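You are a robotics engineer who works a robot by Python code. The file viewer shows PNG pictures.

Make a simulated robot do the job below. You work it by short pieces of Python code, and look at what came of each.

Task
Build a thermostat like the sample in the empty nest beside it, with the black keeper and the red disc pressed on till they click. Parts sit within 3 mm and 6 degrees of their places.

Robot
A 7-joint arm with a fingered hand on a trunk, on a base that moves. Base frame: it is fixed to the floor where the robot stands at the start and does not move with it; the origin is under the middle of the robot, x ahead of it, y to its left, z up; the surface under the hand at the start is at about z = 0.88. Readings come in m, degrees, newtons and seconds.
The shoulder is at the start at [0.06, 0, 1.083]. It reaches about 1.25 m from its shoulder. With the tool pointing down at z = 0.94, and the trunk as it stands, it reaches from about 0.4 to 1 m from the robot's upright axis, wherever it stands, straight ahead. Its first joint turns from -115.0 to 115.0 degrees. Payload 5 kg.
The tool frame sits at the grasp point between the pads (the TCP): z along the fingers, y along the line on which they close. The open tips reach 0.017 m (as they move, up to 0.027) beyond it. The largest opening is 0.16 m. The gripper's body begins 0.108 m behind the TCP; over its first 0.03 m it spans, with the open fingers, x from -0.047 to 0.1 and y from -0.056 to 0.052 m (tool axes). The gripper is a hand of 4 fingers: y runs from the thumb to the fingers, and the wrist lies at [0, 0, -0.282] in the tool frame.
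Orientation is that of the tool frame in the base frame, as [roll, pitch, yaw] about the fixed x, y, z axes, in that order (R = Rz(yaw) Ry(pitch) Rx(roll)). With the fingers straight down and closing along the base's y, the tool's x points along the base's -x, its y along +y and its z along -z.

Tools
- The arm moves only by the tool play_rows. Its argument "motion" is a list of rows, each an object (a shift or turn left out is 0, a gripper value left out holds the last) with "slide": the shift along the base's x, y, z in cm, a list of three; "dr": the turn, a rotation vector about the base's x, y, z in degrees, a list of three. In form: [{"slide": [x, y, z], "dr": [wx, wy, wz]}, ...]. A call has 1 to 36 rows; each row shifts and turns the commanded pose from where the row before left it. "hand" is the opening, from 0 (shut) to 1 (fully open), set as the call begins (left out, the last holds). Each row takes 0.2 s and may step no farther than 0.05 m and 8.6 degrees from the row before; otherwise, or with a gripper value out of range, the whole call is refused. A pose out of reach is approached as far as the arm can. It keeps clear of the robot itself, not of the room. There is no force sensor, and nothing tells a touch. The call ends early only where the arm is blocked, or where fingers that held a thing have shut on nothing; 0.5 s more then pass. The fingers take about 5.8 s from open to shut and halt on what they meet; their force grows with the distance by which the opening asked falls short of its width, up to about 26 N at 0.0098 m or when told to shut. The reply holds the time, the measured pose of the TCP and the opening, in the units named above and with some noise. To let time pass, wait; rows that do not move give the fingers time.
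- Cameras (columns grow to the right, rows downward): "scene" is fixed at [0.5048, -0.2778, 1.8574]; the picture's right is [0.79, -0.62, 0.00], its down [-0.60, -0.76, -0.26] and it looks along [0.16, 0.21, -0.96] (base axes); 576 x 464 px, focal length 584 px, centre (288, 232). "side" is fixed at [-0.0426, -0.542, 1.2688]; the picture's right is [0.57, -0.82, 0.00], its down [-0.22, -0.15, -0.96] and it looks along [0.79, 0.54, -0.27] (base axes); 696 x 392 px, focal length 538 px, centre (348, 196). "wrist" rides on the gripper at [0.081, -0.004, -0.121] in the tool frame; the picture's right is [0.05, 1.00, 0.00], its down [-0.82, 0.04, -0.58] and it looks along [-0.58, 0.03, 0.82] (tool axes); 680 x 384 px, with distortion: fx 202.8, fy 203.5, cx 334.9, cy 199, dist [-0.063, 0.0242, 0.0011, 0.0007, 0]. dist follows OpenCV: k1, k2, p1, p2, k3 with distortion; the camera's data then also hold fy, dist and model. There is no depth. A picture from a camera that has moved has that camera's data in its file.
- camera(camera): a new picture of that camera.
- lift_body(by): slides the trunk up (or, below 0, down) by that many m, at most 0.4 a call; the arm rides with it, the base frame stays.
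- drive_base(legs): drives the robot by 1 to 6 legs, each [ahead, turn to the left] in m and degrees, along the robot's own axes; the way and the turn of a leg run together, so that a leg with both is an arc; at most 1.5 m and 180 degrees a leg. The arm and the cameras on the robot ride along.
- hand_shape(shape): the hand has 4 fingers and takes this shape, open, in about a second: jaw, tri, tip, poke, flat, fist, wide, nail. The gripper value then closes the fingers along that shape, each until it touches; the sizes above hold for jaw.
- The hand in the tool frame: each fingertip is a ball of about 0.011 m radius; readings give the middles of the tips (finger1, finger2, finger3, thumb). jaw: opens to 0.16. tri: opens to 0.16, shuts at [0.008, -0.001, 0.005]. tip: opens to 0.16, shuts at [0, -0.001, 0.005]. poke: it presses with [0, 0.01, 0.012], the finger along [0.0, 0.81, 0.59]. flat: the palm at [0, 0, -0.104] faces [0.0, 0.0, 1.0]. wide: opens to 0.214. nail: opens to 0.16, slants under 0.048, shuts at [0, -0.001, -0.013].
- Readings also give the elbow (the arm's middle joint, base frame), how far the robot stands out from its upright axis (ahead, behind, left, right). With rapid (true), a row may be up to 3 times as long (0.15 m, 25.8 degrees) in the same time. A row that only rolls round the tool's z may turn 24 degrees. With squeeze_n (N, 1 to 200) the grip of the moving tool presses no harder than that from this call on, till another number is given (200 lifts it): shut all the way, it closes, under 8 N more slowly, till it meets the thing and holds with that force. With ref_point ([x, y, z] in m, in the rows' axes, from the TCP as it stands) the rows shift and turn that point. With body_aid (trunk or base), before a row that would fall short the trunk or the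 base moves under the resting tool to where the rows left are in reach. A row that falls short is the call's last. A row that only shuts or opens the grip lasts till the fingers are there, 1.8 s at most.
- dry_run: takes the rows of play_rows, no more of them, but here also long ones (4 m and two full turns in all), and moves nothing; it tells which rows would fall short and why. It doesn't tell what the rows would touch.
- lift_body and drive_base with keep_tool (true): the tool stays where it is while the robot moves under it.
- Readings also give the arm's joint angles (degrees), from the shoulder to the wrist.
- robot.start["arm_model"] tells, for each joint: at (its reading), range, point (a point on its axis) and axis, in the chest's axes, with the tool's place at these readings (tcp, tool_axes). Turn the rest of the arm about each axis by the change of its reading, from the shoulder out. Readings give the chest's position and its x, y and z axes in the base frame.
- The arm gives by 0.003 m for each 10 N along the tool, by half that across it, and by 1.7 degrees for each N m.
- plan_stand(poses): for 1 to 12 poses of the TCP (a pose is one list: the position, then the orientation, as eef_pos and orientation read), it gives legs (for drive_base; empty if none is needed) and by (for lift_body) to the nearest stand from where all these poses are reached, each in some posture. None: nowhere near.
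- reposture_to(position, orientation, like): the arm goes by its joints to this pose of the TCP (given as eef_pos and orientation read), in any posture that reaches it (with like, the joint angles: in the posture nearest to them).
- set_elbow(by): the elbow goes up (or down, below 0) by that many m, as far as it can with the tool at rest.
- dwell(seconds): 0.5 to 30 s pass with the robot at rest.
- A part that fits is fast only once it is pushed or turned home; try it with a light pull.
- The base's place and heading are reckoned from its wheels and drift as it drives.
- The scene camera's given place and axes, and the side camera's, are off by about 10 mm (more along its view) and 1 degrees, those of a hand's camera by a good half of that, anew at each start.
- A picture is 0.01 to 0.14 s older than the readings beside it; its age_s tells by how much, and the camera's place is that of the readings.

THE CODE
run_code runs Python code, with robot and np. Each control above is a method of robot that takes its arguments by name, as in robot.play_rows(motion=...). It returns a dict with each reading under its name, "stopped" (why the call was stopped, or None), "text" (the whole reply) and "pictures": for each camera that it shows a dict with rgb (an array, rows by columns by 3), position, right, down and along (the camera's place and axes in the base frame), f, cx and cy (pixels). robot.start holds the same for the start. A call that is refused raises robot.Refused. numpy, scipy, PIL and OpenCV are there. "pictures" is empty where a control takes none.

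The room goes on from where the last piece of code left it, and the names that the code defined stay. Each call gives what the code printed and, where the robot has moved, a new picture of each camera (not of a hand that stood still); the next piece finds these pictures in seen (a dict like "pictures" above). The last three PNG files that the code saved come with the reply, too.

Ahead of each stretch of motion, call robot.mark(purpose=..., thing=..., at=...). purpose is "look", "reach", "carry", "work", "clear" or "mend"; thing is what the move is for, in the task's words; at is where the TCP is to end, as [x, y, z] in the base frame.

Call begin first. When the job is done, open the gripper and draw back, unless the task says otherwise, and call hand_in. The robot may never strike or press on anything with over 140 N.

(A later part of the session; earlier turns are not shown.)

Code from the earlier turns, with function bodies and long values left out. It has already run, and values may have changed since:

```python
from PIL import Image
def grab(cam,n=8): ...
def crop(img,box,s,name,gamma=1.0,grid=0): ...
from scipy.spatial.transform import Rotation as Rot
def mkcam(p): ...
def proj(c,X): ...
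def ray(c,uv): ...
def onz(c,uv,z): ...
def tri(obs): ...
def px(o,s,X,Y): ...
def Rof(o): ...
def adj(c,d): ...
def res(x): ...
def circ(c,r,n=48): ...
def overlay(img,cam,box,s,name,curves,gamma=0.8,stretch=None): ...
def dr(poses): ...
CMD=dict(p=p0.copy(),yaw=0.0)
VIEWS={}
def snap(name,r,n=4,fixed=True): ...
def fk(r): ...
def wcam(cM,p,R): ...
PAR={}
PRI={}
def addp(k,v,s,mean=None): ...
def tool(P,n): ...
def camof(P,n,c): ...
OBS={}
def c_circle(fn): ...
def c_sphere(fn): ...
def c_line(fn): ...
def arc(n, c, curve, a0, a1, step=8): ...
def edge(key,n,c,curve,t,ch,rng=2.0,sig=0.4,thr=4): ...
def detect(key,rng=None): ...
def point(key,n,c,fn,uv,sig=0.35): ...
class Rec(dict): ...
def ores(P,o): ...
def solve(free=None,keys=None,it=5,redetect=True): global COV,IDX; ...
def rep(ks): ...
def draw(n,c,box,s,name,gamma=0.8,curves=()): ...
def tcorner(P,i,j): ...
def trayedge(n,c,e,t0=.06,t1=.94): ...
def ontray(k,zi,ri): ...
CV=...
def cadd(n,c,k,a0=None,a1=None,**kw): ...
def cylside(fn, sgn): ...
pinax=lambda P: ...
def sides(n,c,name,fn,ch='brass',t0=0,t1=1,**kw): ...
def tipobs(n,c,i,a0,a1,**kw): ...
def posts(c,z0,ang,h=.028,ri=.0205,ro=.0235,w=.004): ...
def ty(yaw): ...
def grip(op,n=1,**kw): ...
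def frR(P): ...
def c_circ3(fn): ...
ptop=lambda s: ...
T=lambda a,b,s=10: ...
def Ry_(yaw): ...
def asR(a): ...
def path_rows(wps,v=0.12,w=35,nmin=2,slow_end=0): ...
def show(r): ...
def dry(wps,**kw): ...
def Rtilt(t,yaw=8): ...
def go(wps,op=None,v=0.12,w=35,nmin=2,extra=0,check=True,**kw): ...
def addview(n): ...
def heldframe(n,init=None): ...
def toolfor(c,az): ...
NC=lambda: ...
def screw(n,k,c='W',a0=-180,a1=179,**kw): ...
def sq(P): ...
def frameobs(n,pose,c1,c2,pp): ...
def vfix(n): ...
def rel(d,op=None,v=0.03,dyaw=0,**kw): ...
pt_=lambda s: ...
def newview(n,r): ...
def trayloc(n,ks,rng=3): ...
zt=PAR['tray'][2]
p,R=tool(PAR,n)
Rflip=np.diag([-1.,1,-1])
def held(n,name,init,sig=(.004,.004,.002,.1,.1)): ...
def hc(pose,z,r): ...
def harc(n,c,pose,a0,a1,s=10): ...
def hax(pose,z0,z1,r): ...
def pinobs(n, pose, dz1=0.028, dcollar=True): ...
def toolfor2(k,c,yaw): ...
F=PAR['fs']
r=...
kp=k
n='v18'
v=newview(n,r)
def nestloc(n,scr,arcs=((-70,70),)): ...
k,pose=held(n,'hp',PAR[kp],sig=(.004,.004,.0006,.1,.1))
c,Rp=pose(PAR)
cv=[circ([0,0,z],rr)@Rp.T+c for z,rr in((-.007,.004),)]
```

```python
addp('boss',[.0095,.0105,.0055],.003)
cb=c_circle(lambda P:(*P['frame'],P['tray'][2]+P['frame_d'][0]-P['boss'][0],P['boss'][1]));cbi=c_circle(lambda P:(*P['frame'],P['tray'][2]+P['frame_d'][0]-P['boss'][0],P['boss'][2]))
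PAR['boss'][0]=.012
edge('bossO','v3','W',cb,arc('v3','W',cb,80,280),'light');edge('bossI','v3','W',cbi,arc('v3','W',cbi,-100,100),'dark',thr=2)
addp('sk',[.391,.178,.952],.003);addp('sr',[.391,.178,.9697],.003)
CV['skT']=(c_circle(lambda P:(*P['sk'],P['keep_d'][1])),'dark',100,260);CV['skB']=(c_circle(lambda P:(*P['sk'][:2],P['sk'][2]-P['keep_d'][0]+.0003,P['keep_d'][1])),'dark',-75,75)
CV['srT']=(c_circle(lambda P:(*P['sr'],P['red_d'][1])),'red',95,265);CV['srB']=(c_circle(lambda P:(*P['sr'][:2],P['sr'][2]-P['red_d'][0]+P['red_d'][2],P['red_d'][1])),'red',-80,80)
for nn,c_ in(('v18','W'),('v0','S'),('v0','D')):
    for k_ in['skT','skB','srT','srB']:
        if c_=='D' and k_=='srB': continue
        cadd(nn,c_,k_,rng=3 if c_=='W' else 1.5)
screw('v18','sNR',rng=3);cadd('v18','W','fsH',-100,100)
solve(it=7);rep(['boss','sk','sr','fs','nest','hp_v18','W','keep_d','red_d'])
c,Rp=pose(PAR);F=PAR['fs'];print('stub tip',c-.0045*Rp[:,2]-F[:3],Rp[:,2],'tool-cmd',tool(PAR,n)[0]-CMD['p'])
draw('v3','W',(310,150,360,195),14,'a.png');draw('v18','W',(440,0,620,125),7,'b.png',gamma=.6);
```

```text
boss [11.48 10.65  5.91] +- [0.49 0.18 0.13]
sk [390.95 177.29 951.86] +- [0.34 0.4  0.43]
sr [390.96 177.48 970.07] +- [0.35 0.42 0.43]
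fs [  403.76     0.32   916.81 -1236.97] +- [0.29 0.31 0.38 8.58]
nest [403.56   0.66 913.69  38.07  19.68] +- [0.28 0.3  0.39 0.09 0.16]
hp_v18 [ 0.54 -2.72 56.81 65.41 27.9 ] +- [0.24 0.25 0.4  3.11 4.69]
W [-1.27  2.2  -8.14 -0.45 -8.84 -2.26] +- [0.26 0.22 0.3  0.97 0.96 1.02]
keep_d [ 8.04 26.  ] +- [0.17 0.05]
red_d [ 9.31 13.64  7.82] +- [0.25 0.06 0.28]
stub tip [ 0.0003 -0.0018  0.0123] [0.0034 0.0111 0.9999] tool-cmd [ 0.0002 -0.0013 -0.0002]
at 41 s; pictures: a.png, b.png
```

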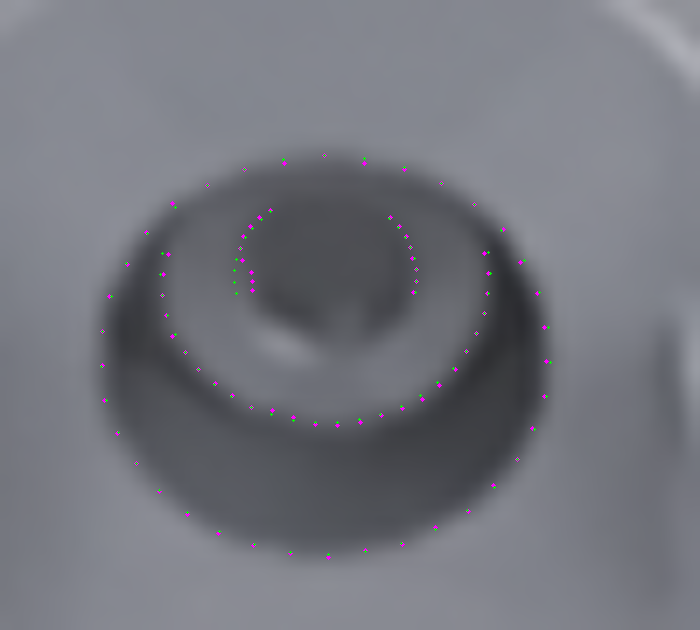

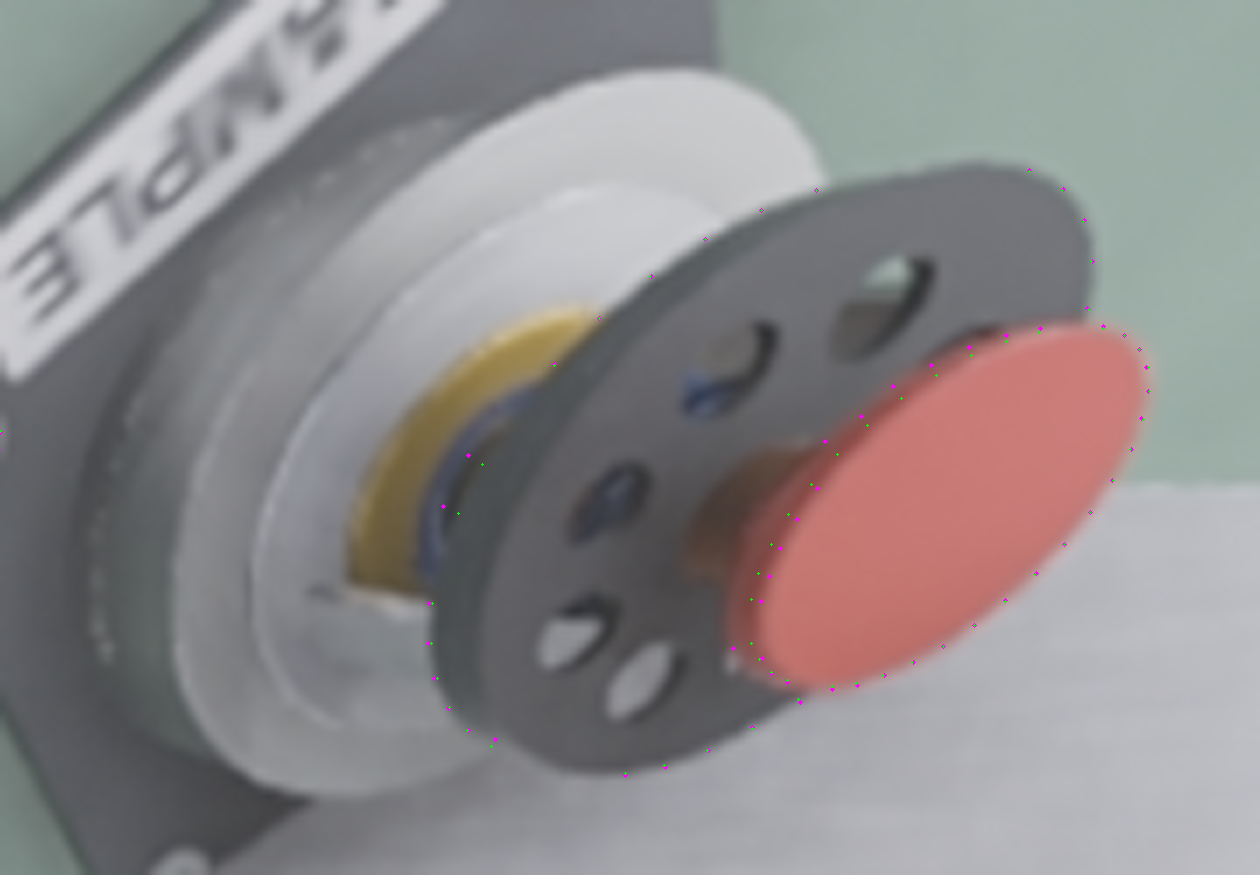

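```python
r=go([toolfor2(k,(F[0],F[1]+0.0003,0.9112),-25)],v=0.035)
def pincheck(n,r,kp):
    v=newview(n,r);nestloc(n,['bNL','bNR','bFL']);cadd(n,'W','fsH',-120,120)
    k,pose=held(n,'hp',PAR[kp],sig=(.004,.004,.001,.1,.1));pinobs(n,pose,dcollar=False);solve([k,'pose_'+n],it=7);rep([k]);c,Rp=pose(PAR)
    print('stub tip',c-.0045*Rp[:,2]-F[:3],'collar z',c[2],Rp[:,2],'tool-cmd',tool(PAR,n)[0]-CMD['p'],r['joint angles'])
    draw(n,'W',(275,110,395,220),6,'a.png');draw(n,'D',(160,260,240,330),9,'c.png');return k,pose
k,pose=pincheck('v19',r,k)
```

```text
t 43.1 stop None pos [0.402, -0.0013, 0.9676] ori [175.9, 1.8, 155.2] open 0.0058 tips [[0.0308, 0.1016, 0.0016], [-0.0001, 0.0139, 0.0068], [-0.0301, 0.0988, 0.0019], [0.0, -0.0158, 0.0043]] cmd [0.4024 0.0002 0.9681] fk [ 0.4019 -0.0011  0.967 ]
hp_v19 [ -1.33  -2.18  54.24  44.84 -39.77] +- [0.21 0.15 0.45 3.41 6.72]
stub tip [ 0.0023 -0.0014 -0.008 ] collar z 0.9133120008315888 [-0.0757  0.0061  0.9971] tool-cmd [-0.0001 -0.0014 -0.0006] [-16.5, -5.7, -18.4, 145.3, 2.1, 37.0, -68.7]
at 43 s; pictures: scene, wrist, side, a.png, c.png
```

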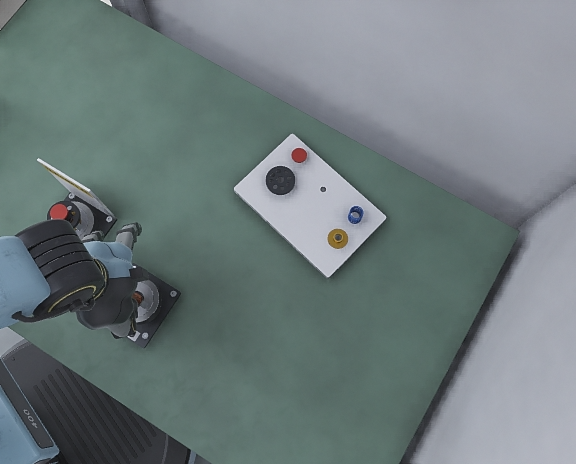

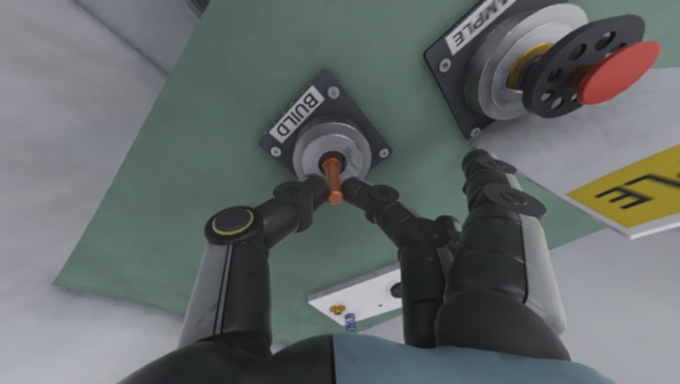

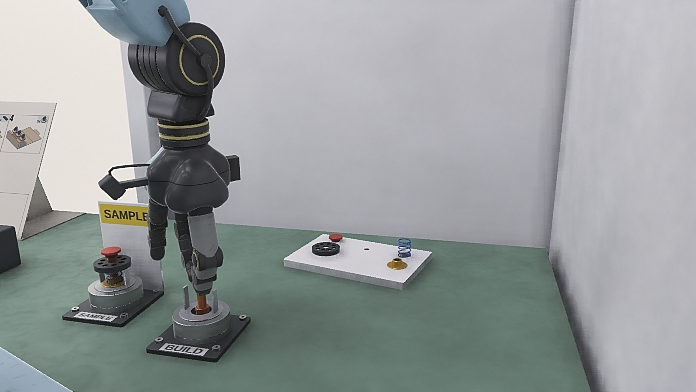

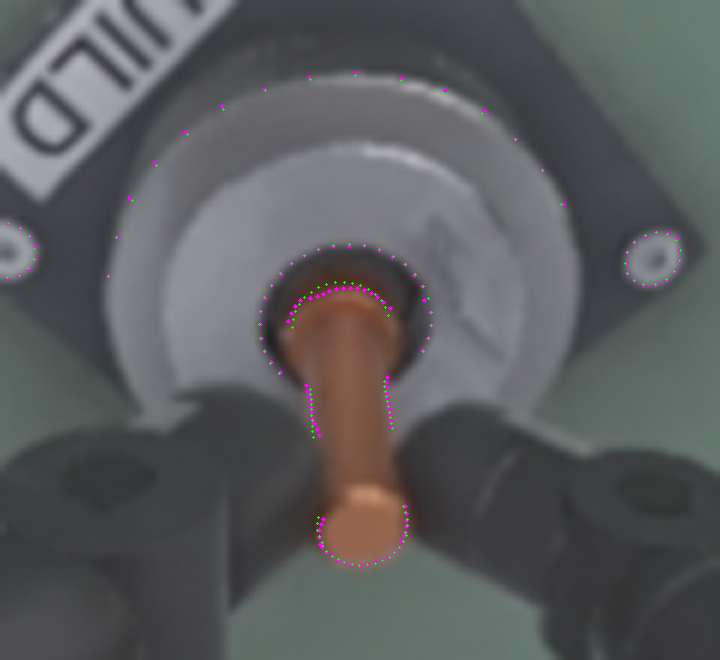

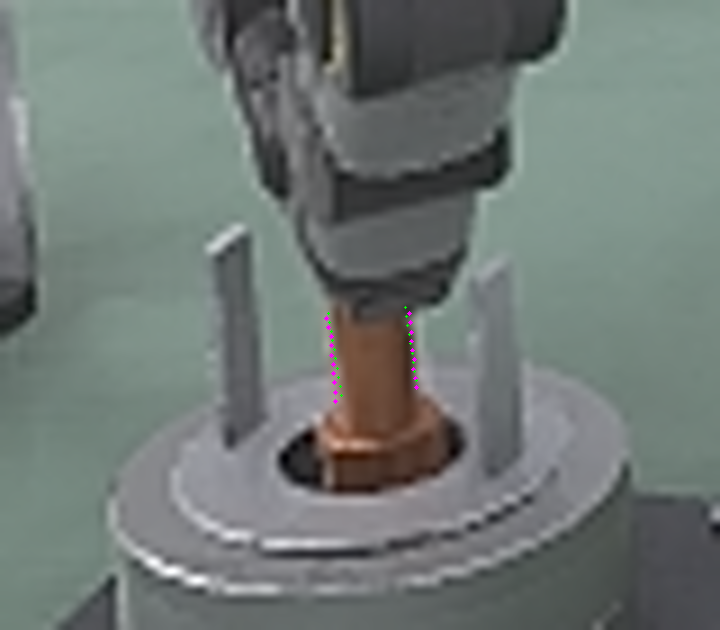

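```python
n='v19';OBS.pop('v19hpB');PAR[k][:]=PAR['hp_v18'];PRI[k]=(PAR['hp_v18'].copy(),np.array([.002,.002,.0002,.05,.05]))
sides(n,'D','hpC',hax(pose,.008,.0105,.0083),rng=2.5,ch='red')
solve([k,'pose_'+n],it=7);rep([k,'hp_v18']);c,Rp=pose(PAR)
print('stub tip',c-.0045*Rp[:,2]-F[:3],'collar z',c[2],Rp[:,2],'tool-cmd',tool(PAR,n)[0]-CMD['p'])
p,R=tool(PAR,n);h=PAR['hp_v18'];Rq=R@Rot.from_rotvec(np.r_[h[3:],0]).as_matrix()@Rflip;print('if unmoved',p+R@h[:3]-.0045*Rq[:,2]-F[:3],Rq[:,2])
ims=[]
for nn in('v18','v19'):
    p,R=tool(PAR,nn);Rq=R@Rot.from_rotvec(np.r_[h[3:],0]).as_matrix()@Rflip;cq=p+R@h[:3]
    ims.append(overlay(VIEWS[nn]['W']['rgb'],camof(PAR,nn,'W'),(312,142,356,210),13,'a.png',[circ([0,0,z],rr)@Rq.T+cq for z,rr in((0,.008),(.0113,.0083),(.0602,.0055))],.55))
Image.fromarray(np.hstack(ims)).save('a.png')
```

```text
hp_v19 [ 0.24 -2.47 56.81 52.59 22.12] +- [0.24 0.23 0.19 4.85 6.14]
hp_v18 [ 0.54 -2.72 56.81 65.41 27.9 ] +- [0.24 0.25 0.4  3.11 4.69]
stub tip [ 0.0007 -0.0008 -0.0107] collar z 0.9105855282275198 [-0.016  -0.0131  0.9998] tool-cmd [-0.     -0.0015 -0.0006]
if unmoved [ 0.0003 -0.0009 -0.0108] [-0.0054 -0.0039  1.    ]
at 43 s; pictures: a.png
```

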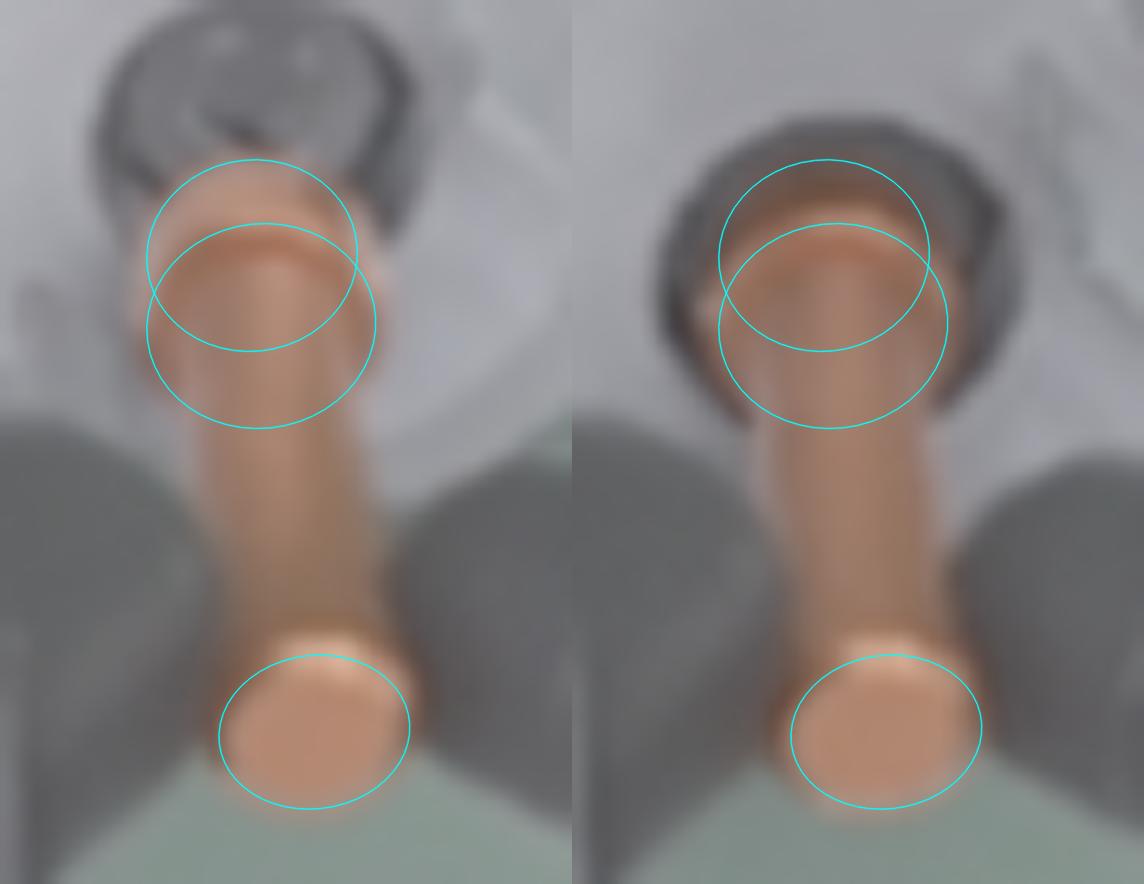

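```python
c0=CMD['p'].copy()
r=go([(c0+[-0.0003,0.0009,0],CMD['R']),(c0+[-0.0002,0.0010,-0.0052],CMD['R'])],v=0.012)
def pincheck(n,r,kp):
    v=newview(n,r);nestloc(n,['bNL','bNR','bFL']);cadd(n,'W','fsH',-120,120)
    k,pose=held(n,'hp',PAR[kp],sig=(.002,.002,.0003,.05,.05));pinobs(n,pose,dcollar=False);OBS.pop(n+'hpB');solve([k,'pose_'+n],it=7);rep([k]);c,Rp=pose(PAR)
    print('stub tip',c-.0045*Rp[:,2]-F[:3],'collar z',c[2],Rp[:,2],'tool-cmd',tool(PAR,n)[0]-CMD['p'],r['joint angles'])
    p,R=tool(PAR,n);h=PAR['hp_v18'];Rq=R@Rot.from_rotvec(np.r_[h[3:],0]).as_matrix()@Rflip;cq=p+R@h[:3]
    overlay(VIEWS[n]['W']['rgb'],camof(PAR,n,'W'),(312,142,356,210),13,'a.png',[circ([0,0,z],rr)@Rq.T+cq for z,rr in((0,.008),(.0113,.0083),(.0602,.0055))],.55)
    draw(n,'D',(160,260,240,330),9,'c.png');return k,pose
k,pose=pincheck('v20',r,k)
```

```text
t 44.7 stop None pos [0.4027, -0.0005, 0.962] ori [175.9, 1.8, 155.2] open 0.0058 tips [[0.0308, 0.1016, 0.0016], [-0.0001, 0.0139, 0.0068], [-0.0301, 0.0988, 0.0019], [0.0, -0.0158, 0.0043]] cmd [0.4022 0.0012 0.9629] fk [0.4033 0.0002 0.962 ]
hp_v20 [ 1.88 -3.73 56.77 77.41 53.09] +- [ 0.41  0.23  0.29  4.92 10.38]
stub tip [-0.0007  0.0004 -0.0159] collar z 0.9054225816695335 [ 0.0222 -0.004   0.9997] tool-cmd [ 0.001  -0.0008 -0.0005] [-16.6, -5.0, -18.4, 145.5, 2.5, 36.1, -68.8]
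at 45 s; pictures: scene, wrist, side, a.png, c.png
```

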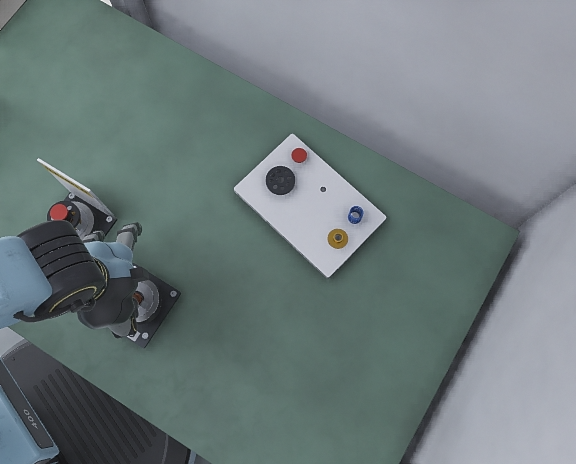

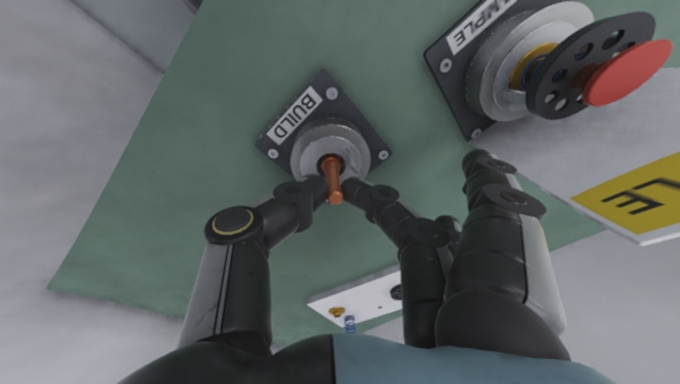

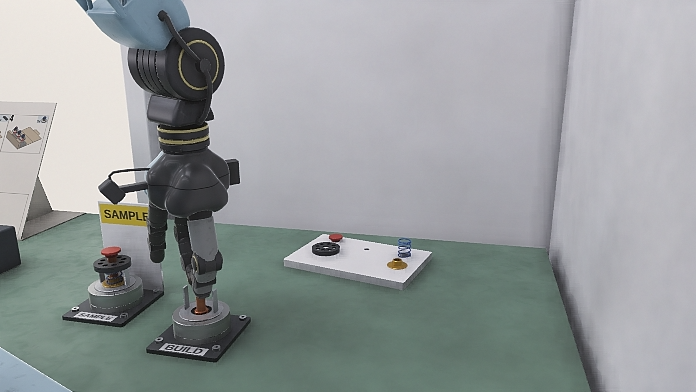

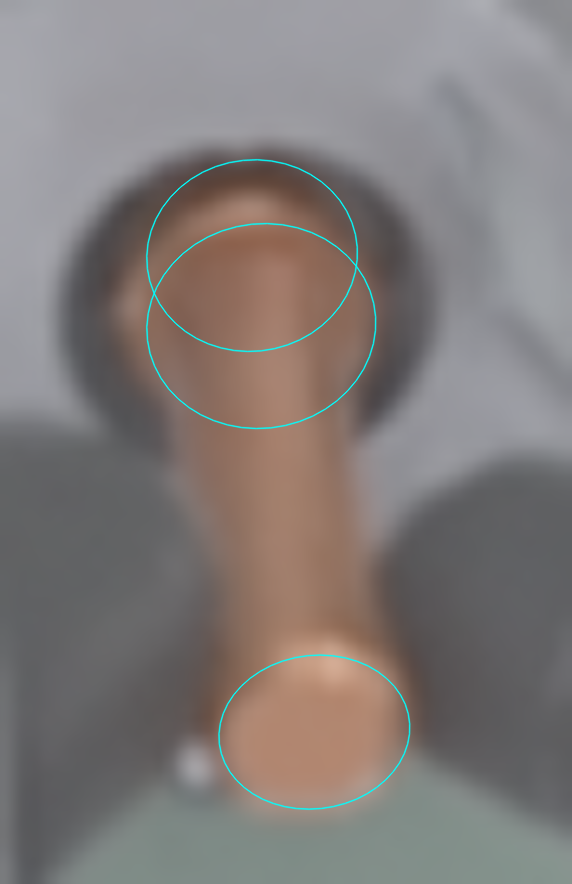

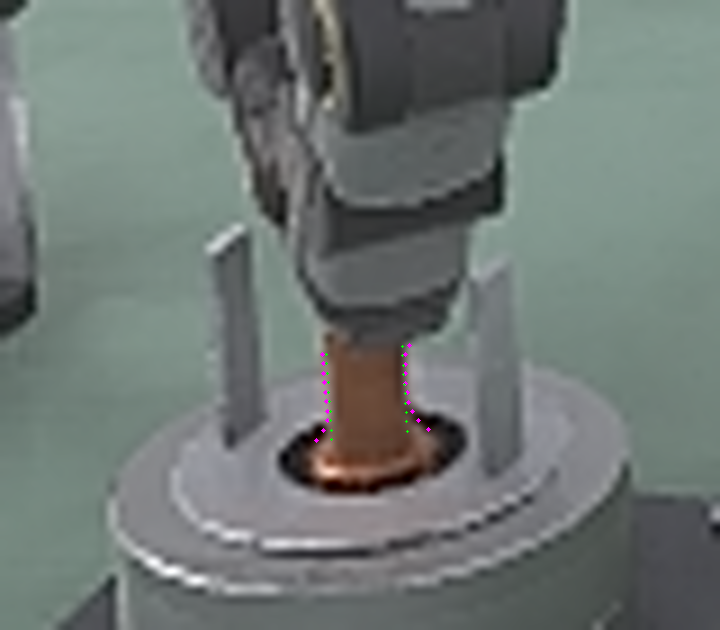

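```python
robot.mark(purpose='clear',thing='copper pin of the thermostat',at=[0.403,0.001,1.0])
r=grip(0.028)
n='v21';v=newview(n,r);nestloc(n,['bNL','bNR','bFL']);cadd(n,'W','fsH',-120,120)
def standpin(name):
    addp(name,[*PAR['fs'][:2],.9053,0,0],[.001,.001,.002,.03,.03])
    return lambda P:(P[name][:3],Rot.from_rotvec(np.r_[P[name][3:],0]).as_matrix())
ps=standpin('ps')
edge(n+'psT',n,'W',hc(ps,.0602,.0055),harc(n,'W',ps,90,270),'brass',rng=3);sides(n,'W','psS',hax(ps,.024,.056,.0055),rng=3);sides(n,'D','psS',hax(ps,.017,.026,.0055),rng=2.5,ch='red')
PRI['ps'][1][3:]=0.002
solve(['ps','pose_'+n],it=7);rep(['ps','fs']);print(tool(PAR,n)[0]-CMD['p'])
draw(n,'W',(275,110,395,220),7,'a.png');draw(n,'D',(160,260,240,330),9,'b.png')
addp('hub',[.0113,.0083,.0062],.002)
chub=c_circle(lambda P:(*P['valve'],P['tray'][2]+P['hub'][0],P['hub'][1]));chubi=c_circle(lambda P:(*P['valve'],P['tray'][2]+P['hub'][0],P['hub'][2]))
for nn,c_ in(('v7','W'),('v8','W'),('v0','D')): edge(nn+'hubO',nn,c_,chub,arc(nn,c_,chub,110,250),'nb')
for nn,c_ in(('v14','W'),('v15','W'),('v2','W'),('v0','D'),('v9','W')): edge(nn+'hubI',nn,c_,chubi,arc(nn,c_,chubi,-180,170),'dark',rng=1.2)
solve(['hub']);rep(['hub'])
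a=draw('v8','W',(278,203,318,235),14,'c.png');b=draw('v0','D',(378,247,418,279),14,'c.png');Image.fromarray(np.hstack([a,b])).save('c.png')
```

```text
t 46.4 stop None pos [0.4026, -0.0005, 0.9622] ori [175.8, 1.8, 155.1] open 0.0282 tips [[0.0297, 0.1234, -0.0138], [0.0003, 0.0254, 0.0058], [-0.0303, 0.1249, -0.0149], [0.0004, -0.0251, 0.0041]] cmd [0.4022 0.0012 0.9629] fk [0.4034 0.0002 0.9626]
ps [403.24   0.73 905.84   0.32  -0.18] +- [0.18 0.14 0.35 1.89 1.99]
fs [  403.76     0.32   916.81 -1236.97] +- [0.29 0.31 0.38 8.58]
[ 0.0011 -0.0008 -0.0004]
hub [11.06  6.17  5.98] +- [0.1  0.22 0.06]
at 46 s; pictures: scene, wrist, side, a.png, b.png, c.png
```

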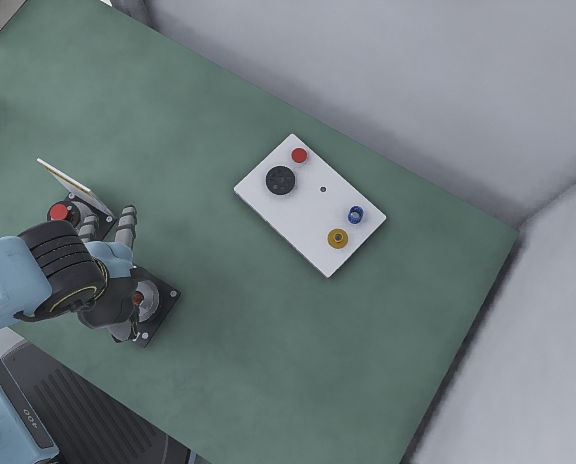

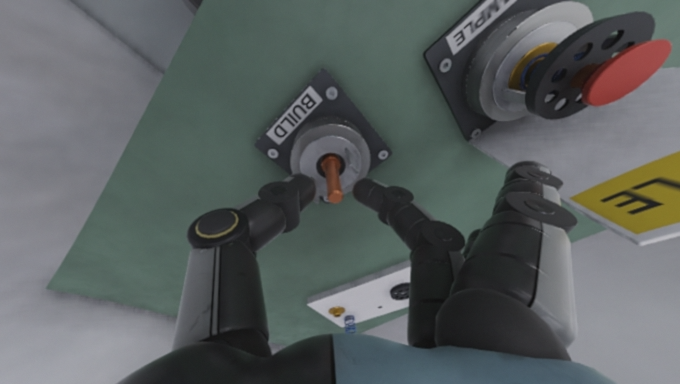

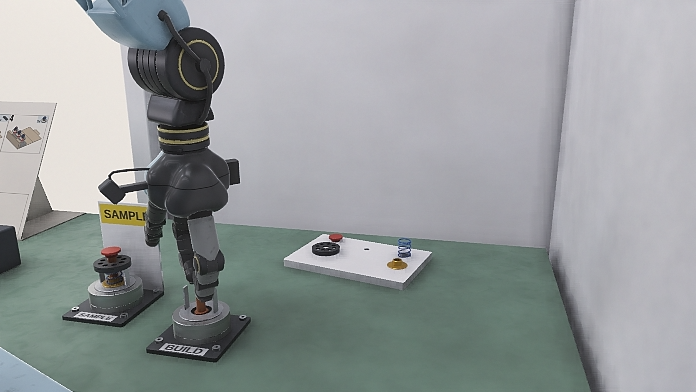

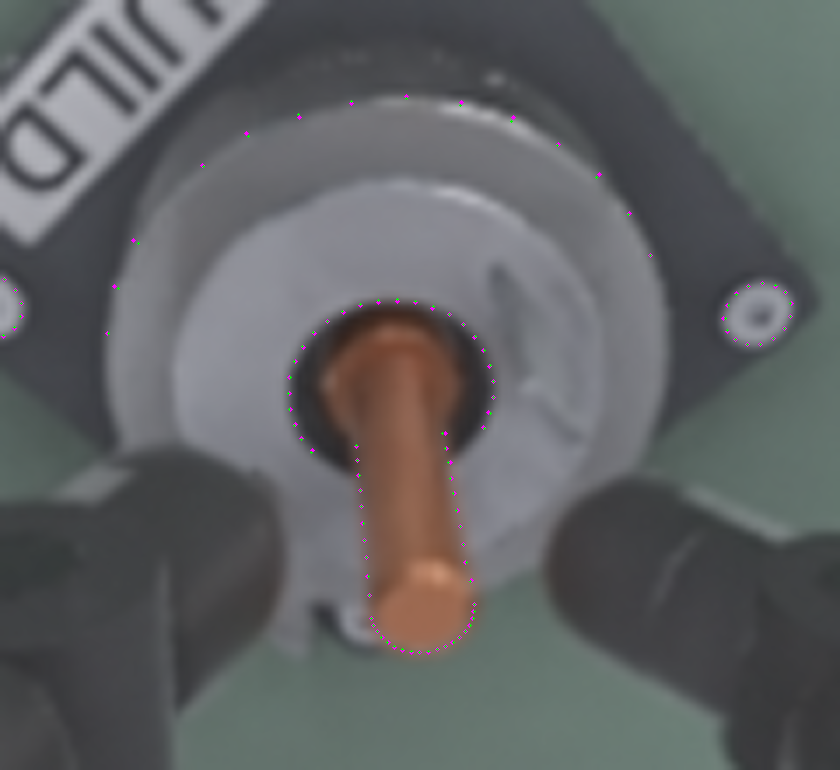

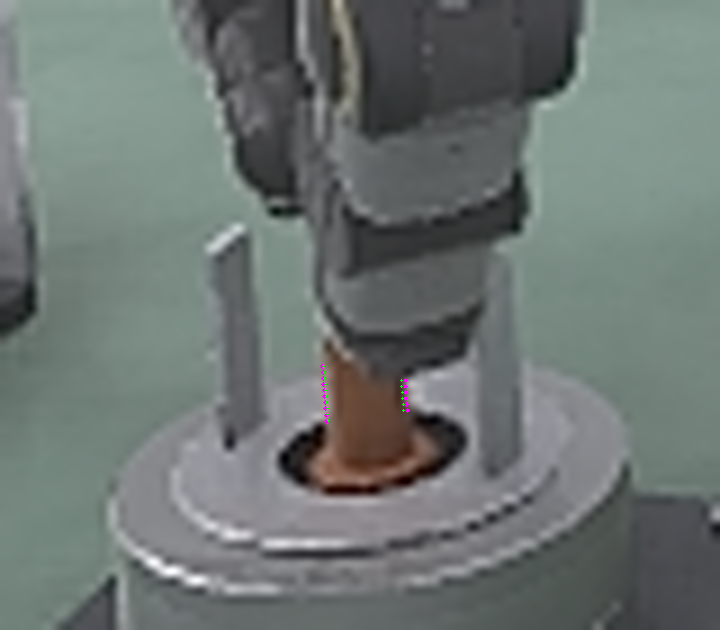

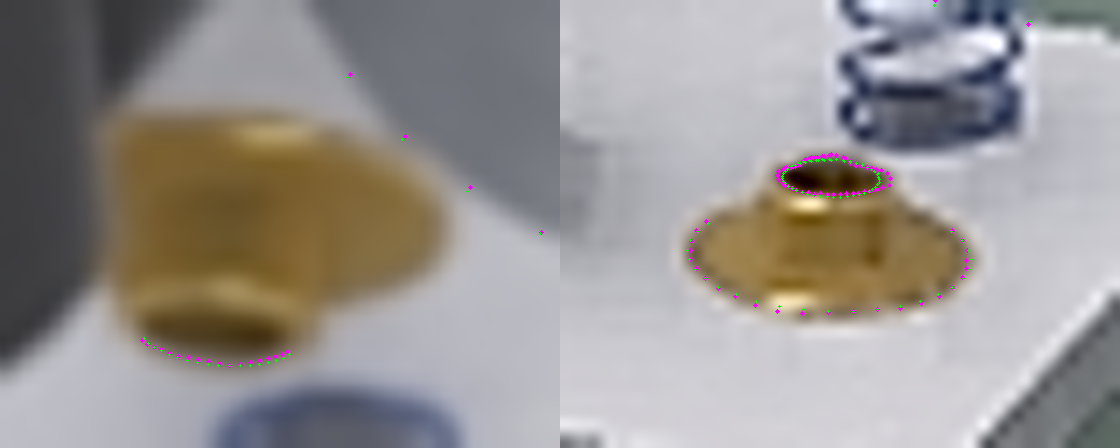

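```python
for nn in('v7','v8','v0'): OBS.pop(nn+'hubO')
PAR['hub'][1]=.0085;PRI['hub'][0][1]=.0085
for kk in [kk for kk in OBS if kk.startswith(('v19hp','v20hp','v19Dhp','v20Dhp','v19Whp','v20Whp'))]: OBS.pop(kk)
zt=PAR['tray'][2]
tg=np.r_[PAR['valve'],zt+0.0185]+0.0011*ty(-25)
robot.mark(purpose='reach',thing='brass valve of the thermostat',at=[float(a) for a in tg])
r=go([(CMD['p']+[0,0,0.036],CMD['R']),((0.44,-0.035,1.005),-25),((0.70,-0.115,0.965),-25),(tg+[0,0,0.03],-25),(tg+[0,0,0.012],-25)],v=0.15,extra=1)
n='v22';v=newview(n,r)
def valveloc(n):
    cadd(n,'W','valveF',-70,70,rng=3);edge(n+'hubI',n,'W',chubi,arc(n,'W',chubi,-180,170),'dark',rng=2)
    trayedge(n,'W','R',.06,.3);trayedge(n,'W','N',.06,.4);trayedge(n,'W','F',.15,.3)
valveloc(n)
edge(n+'psT',n,'D',hc(ps,.0602,.0055),harc(n,'D',ps,110,250),'red',rng=2);sides(n,'D','psS',hax(ps,.02,.056,.0055),rng=2.5,ch='red');sides(n,'S','psS',hax(ps,.03,.056,.0055),rng=2,ch='red');edge(n+'psTS',n,'S',hc(ps,.0602,.0055),harc(n,'S',ps,90,270),'red',rng=2)
solve(['pose_'+n,'ps'],it=7);rep(['ps']);p,R=tool(PAR,n);print(p-CMD['p'],zt)
draw(n,'W',(175,40,495,300),3,'a.png');draw(n,'D',(160,260,240,330),9,'b.png');draw(n,'D',(350,205,440,285),10,'c.png',curves=list(p+v['tips']@R.T));
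```

```text
t 50.5 stop None pos [0.7339, -0.1222, 0.9239] ori [179.7, 0.3, 155.2] open 0.0283 tips [[0.0302, 0.1243, -0.0144], [0.0003, 0.0254, 0.0058], [-0.0306, 0.1239, -0.0149], [0.0004, -0.0251, 0.0041]] cmd [ 0.7344 -0.1197  0.9238] fk [ 0.7342 -0.122   0.9235]
ps [403.58   0.7  905.51   0.54   0.5 ] +- [0.12 0.1  0.13 1.84 1.89]
[-0.0006 -0.0026 -0.0007] 0.8932713246857997
at 51 s; pictures: scene, wrist, side, a.png, b.png, c.png
```

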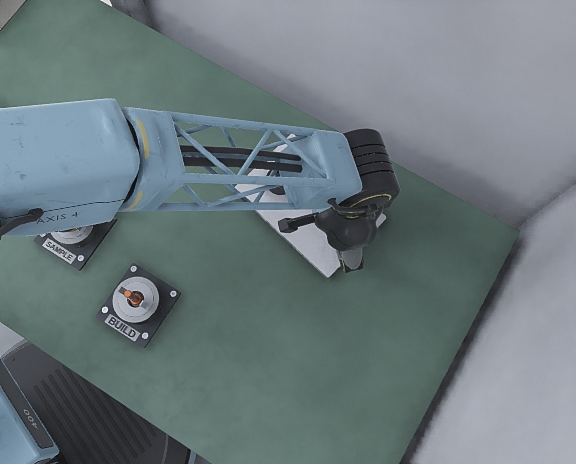

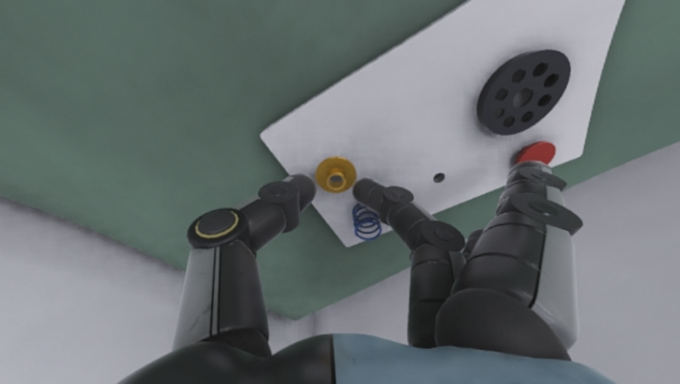

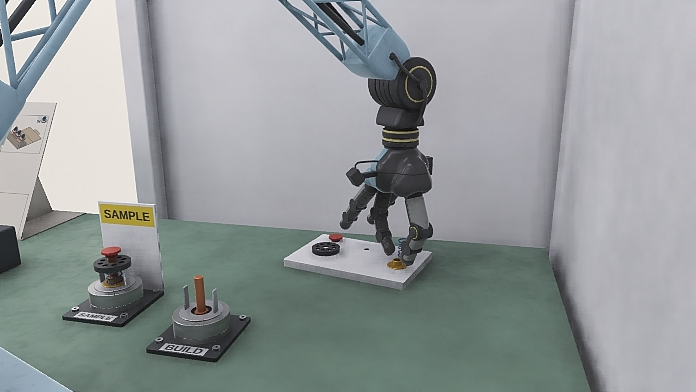

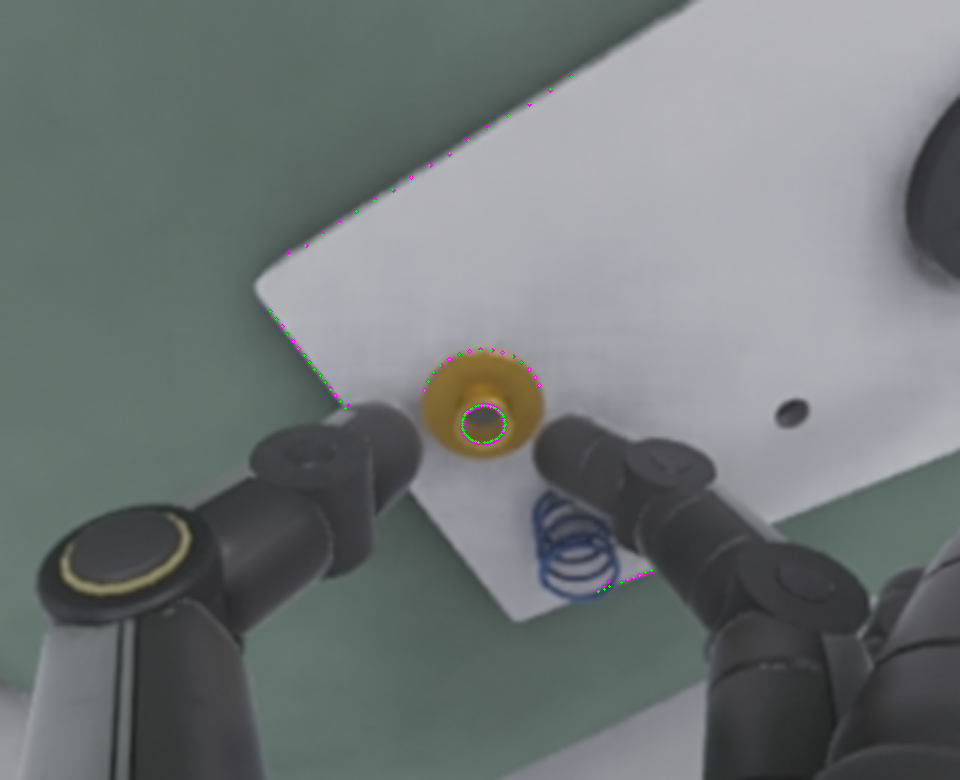

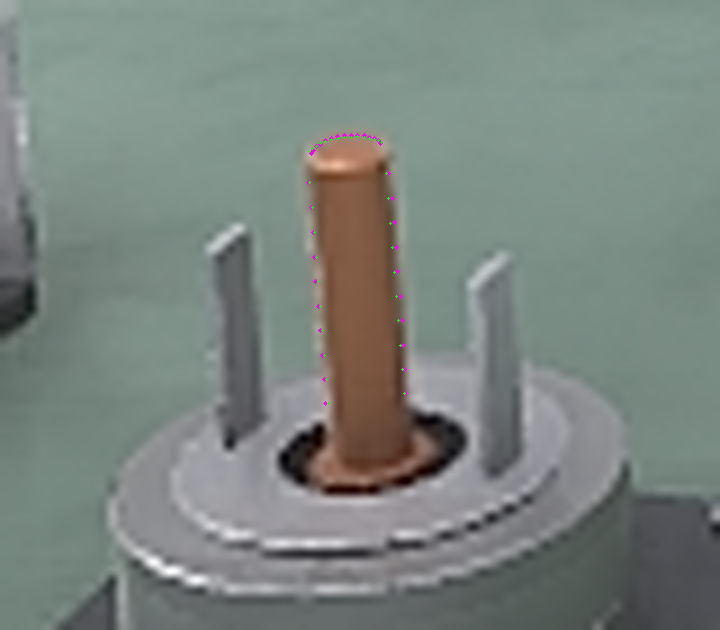

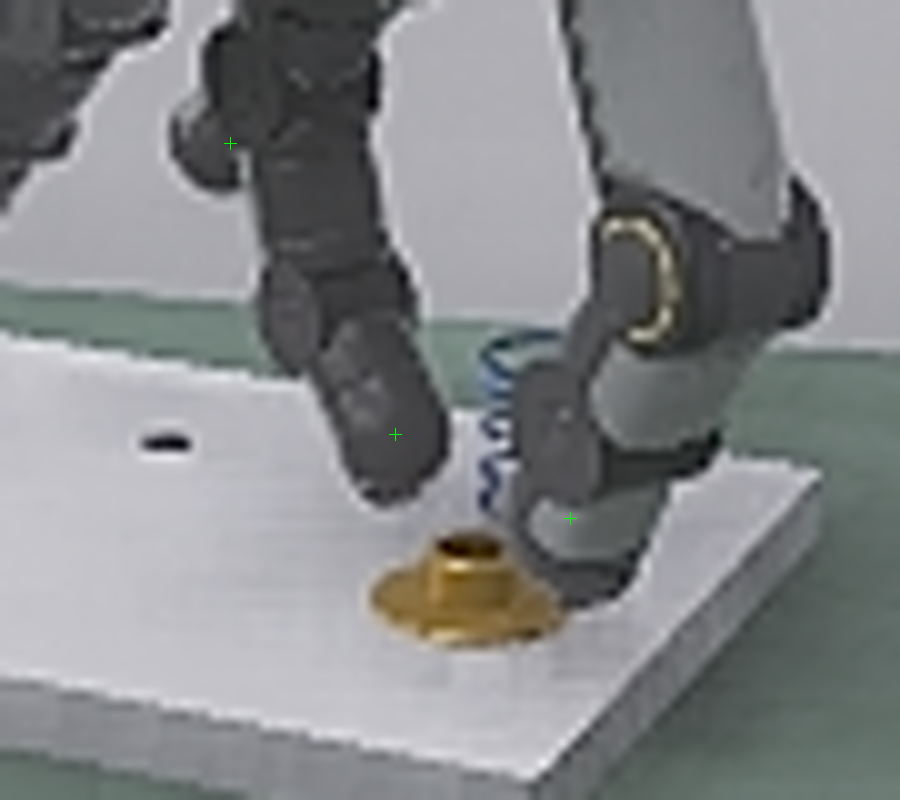

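```python
r=go([(tg+[0,0.0012,0],-25)],v=0.025)
n='v23';v=newview(n,r);valveloc(n)
for k_ in('keepT','keepB'): cadd(n,'W',k_,rng=3)
solve(['pose_'+n],it=7);p,R=tool(PAR,n);print(p-CMD['p'],'valve base in tool',R.T@(np.r_[PAR['valve'],zt]-p))
draw(n,'W',(265,120,405,260),6,'a.png',curves=list(p+v['tips']@R.T));draw(n,'D',(350,205,440,285),10,'c.png',curves=list(p+v['tips']@R.T));
```

```text
t 51.7 stop None pos [0.7342, -0.1189, 0.9125] ori [179.8, 0.3, 155.2] open 0.0285 tips [[0.0302, 0.1243, -0.0144], [0.0003, 0.0254, 0.0058], [-0.0306, 0.1239, -0.0149], [0.0001, -0.0268, 0.0036]] cmd [ 0.7344 -0.1185  0.9118] fk [ 0.7342 -0.1183  0.911 ]
[ 0.     -0.001  -0.0003] valve base in tool [ 0.0001 -0.0013  0.0182]
at 52 s; pictures: scene, wrist, side, a.png, c.png
```

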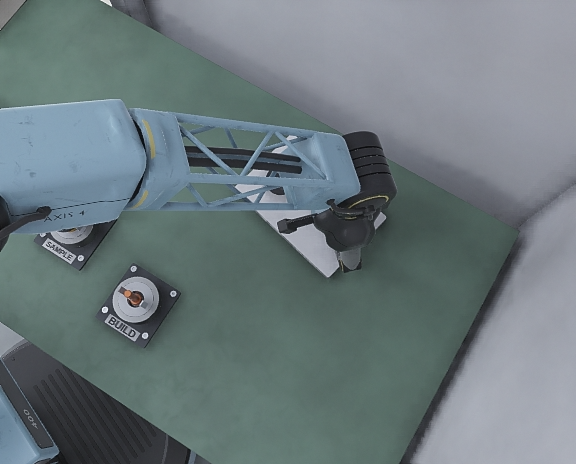

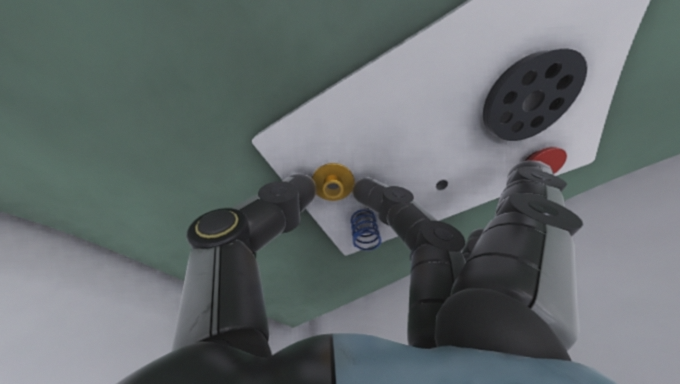

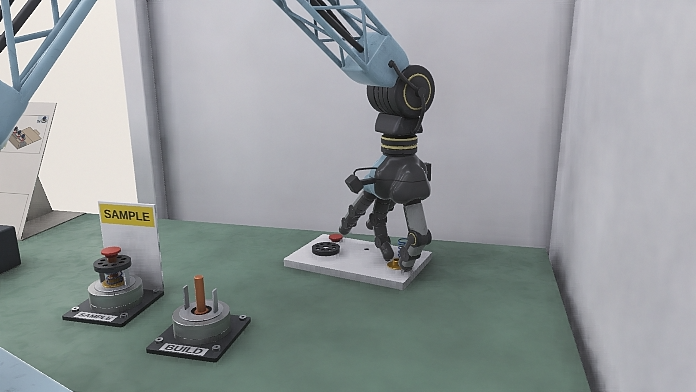

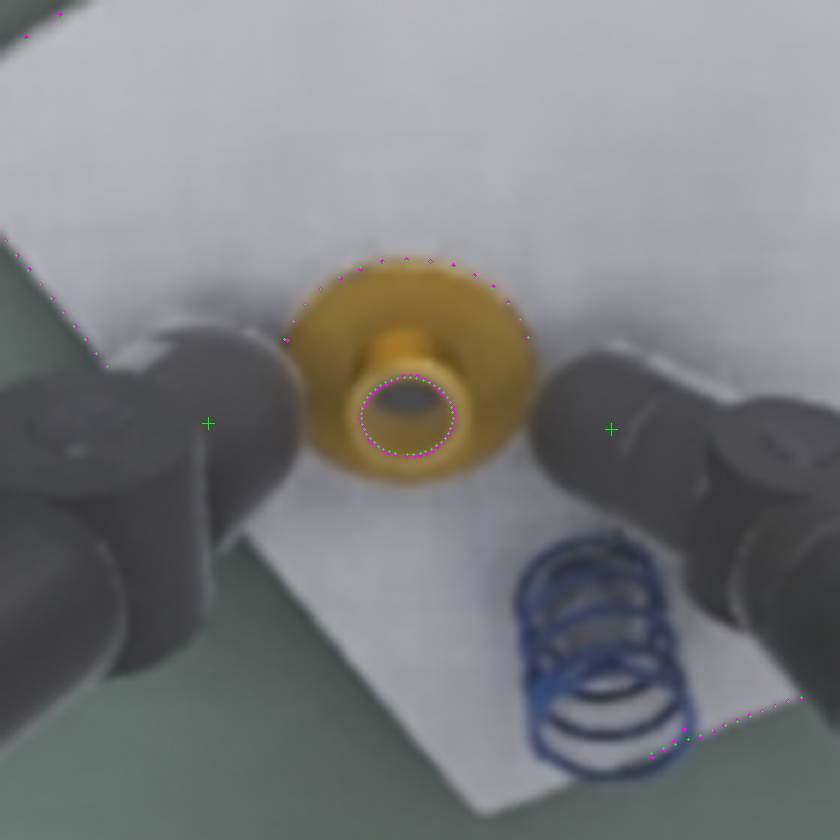

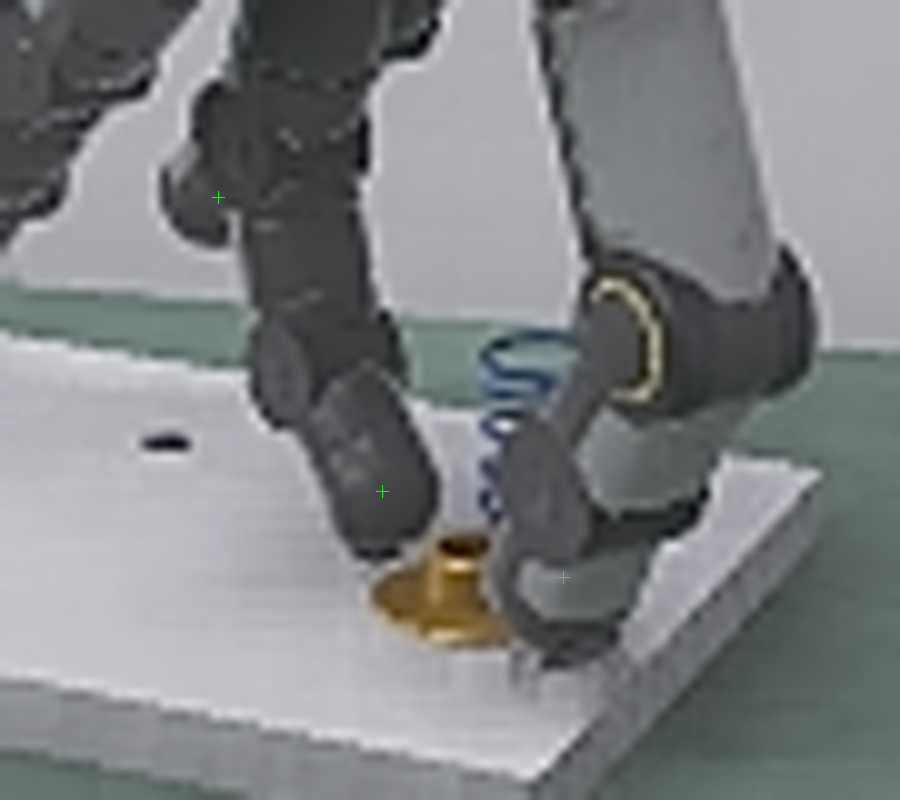

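```python
r=grip(0.0,squeeze_n=3.5)
n='v24';v=newview(n,r)
def valveobs(n,pose,D=None):
    edge(n+'hvF',n,'W',hc(pose,.0006,.01754),harc(n,'W',pose,-55,55,7),'brass',rng=3)
    edge(n+'hvF2',n,'W',hc(pose,.0014,.01754),harc(n,'W',pose,150,210,6),'brass',rng=3)
    edge(n+'hvI',n,'W',hc(pose,.01106,.00598),harc(n,'W',pose,-180,170),'dark',rng=2,thr=2)
    if D: edge(n+'hvD',n,'D',hc(pose,.0008,.01754),harc(n,'D',pose,*D),'brass',rng=2)
def trayloc2(n):
    trayedge(n,'W','R',.06,.3);trayedge(n,'W','N',.06,.4)
    for k_ in('keepT','keepB'): cadd(n,'W',k_,rng=3)
    solve(['pose_'+n],it=6)
trayloc2(n)
k,pose=held(n,'hv',[0.0001,-0.0013,0.0182,0,0]);valveobs(n,pose,(-150,0));solve([k],it=7);rep([k])
a=draw(n,'W',(295,145,375,225),7,'a.png')
if r['opening']>0.008 and np.abs(PAR[k][3:]).max()<0.12:
    robot.mark(purpose='carry',thing='brass valve of the thermostat',at=[0.404,0.001,0.936])
    r=rel([0,0,6],v=0.03)
    n='v25';v=newview(n,r);trayloc2(n)
    k,pose=held(n,'hv',PAR[k]);valveobs(n,pose,(-150,0));solve([k],it=7);rep([k])
    b=draw(n,'W',(295,145,375,225),7,'a.png');Image.fromarray(np.hstack([a,b])).save('a.png')
draw(n,'D',(360,215,430,285),10,'c.png');
```

```text
t 53.2 stop None pos [0.7343, -0.1187, 0.9128] ori [179.7, 0.3, 155.2] open 0.0125 tips [[0.0303, 0.1157, -0.0073], [-0.0001, 0.017, 0.0073], [-0.0295, 0.1157, -0.0074], [0.0, -0.0202, 0.0041]] cmd [ 0.7344 -0.1185  0.9118] fk [ 0.7352 -0.1185  0.9116]
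hv_v24 [ -0.18  -1.74  18.35  -5.73 -13.9 ] +- [ 0.18  0.16  0.28 14.56  7.93]
t 54.1 stop None pos [0.7331, -0.1197, 0.9166] ori [179.7, 0.3, 155.2] open 0.012 tips [[0.0296, 0.1091, -0.0018], [-0.0001, 0.017, 0.0073], [-0.0297, 0.1075, -0.0027], [0.0, -0.0202, 0.0041]] cmd [ 0.7344 -0.1185  0.9178] fk [ 0.7343 -0.1195  0.9175]
hv_v25 [  0.22  -2.04  18.78  44.1  -18.16] +- [ 0.17  0.16  0.27 15.01  8.06]
at 54 s; pictures: scene, wrist, side, a.png, c.png
```

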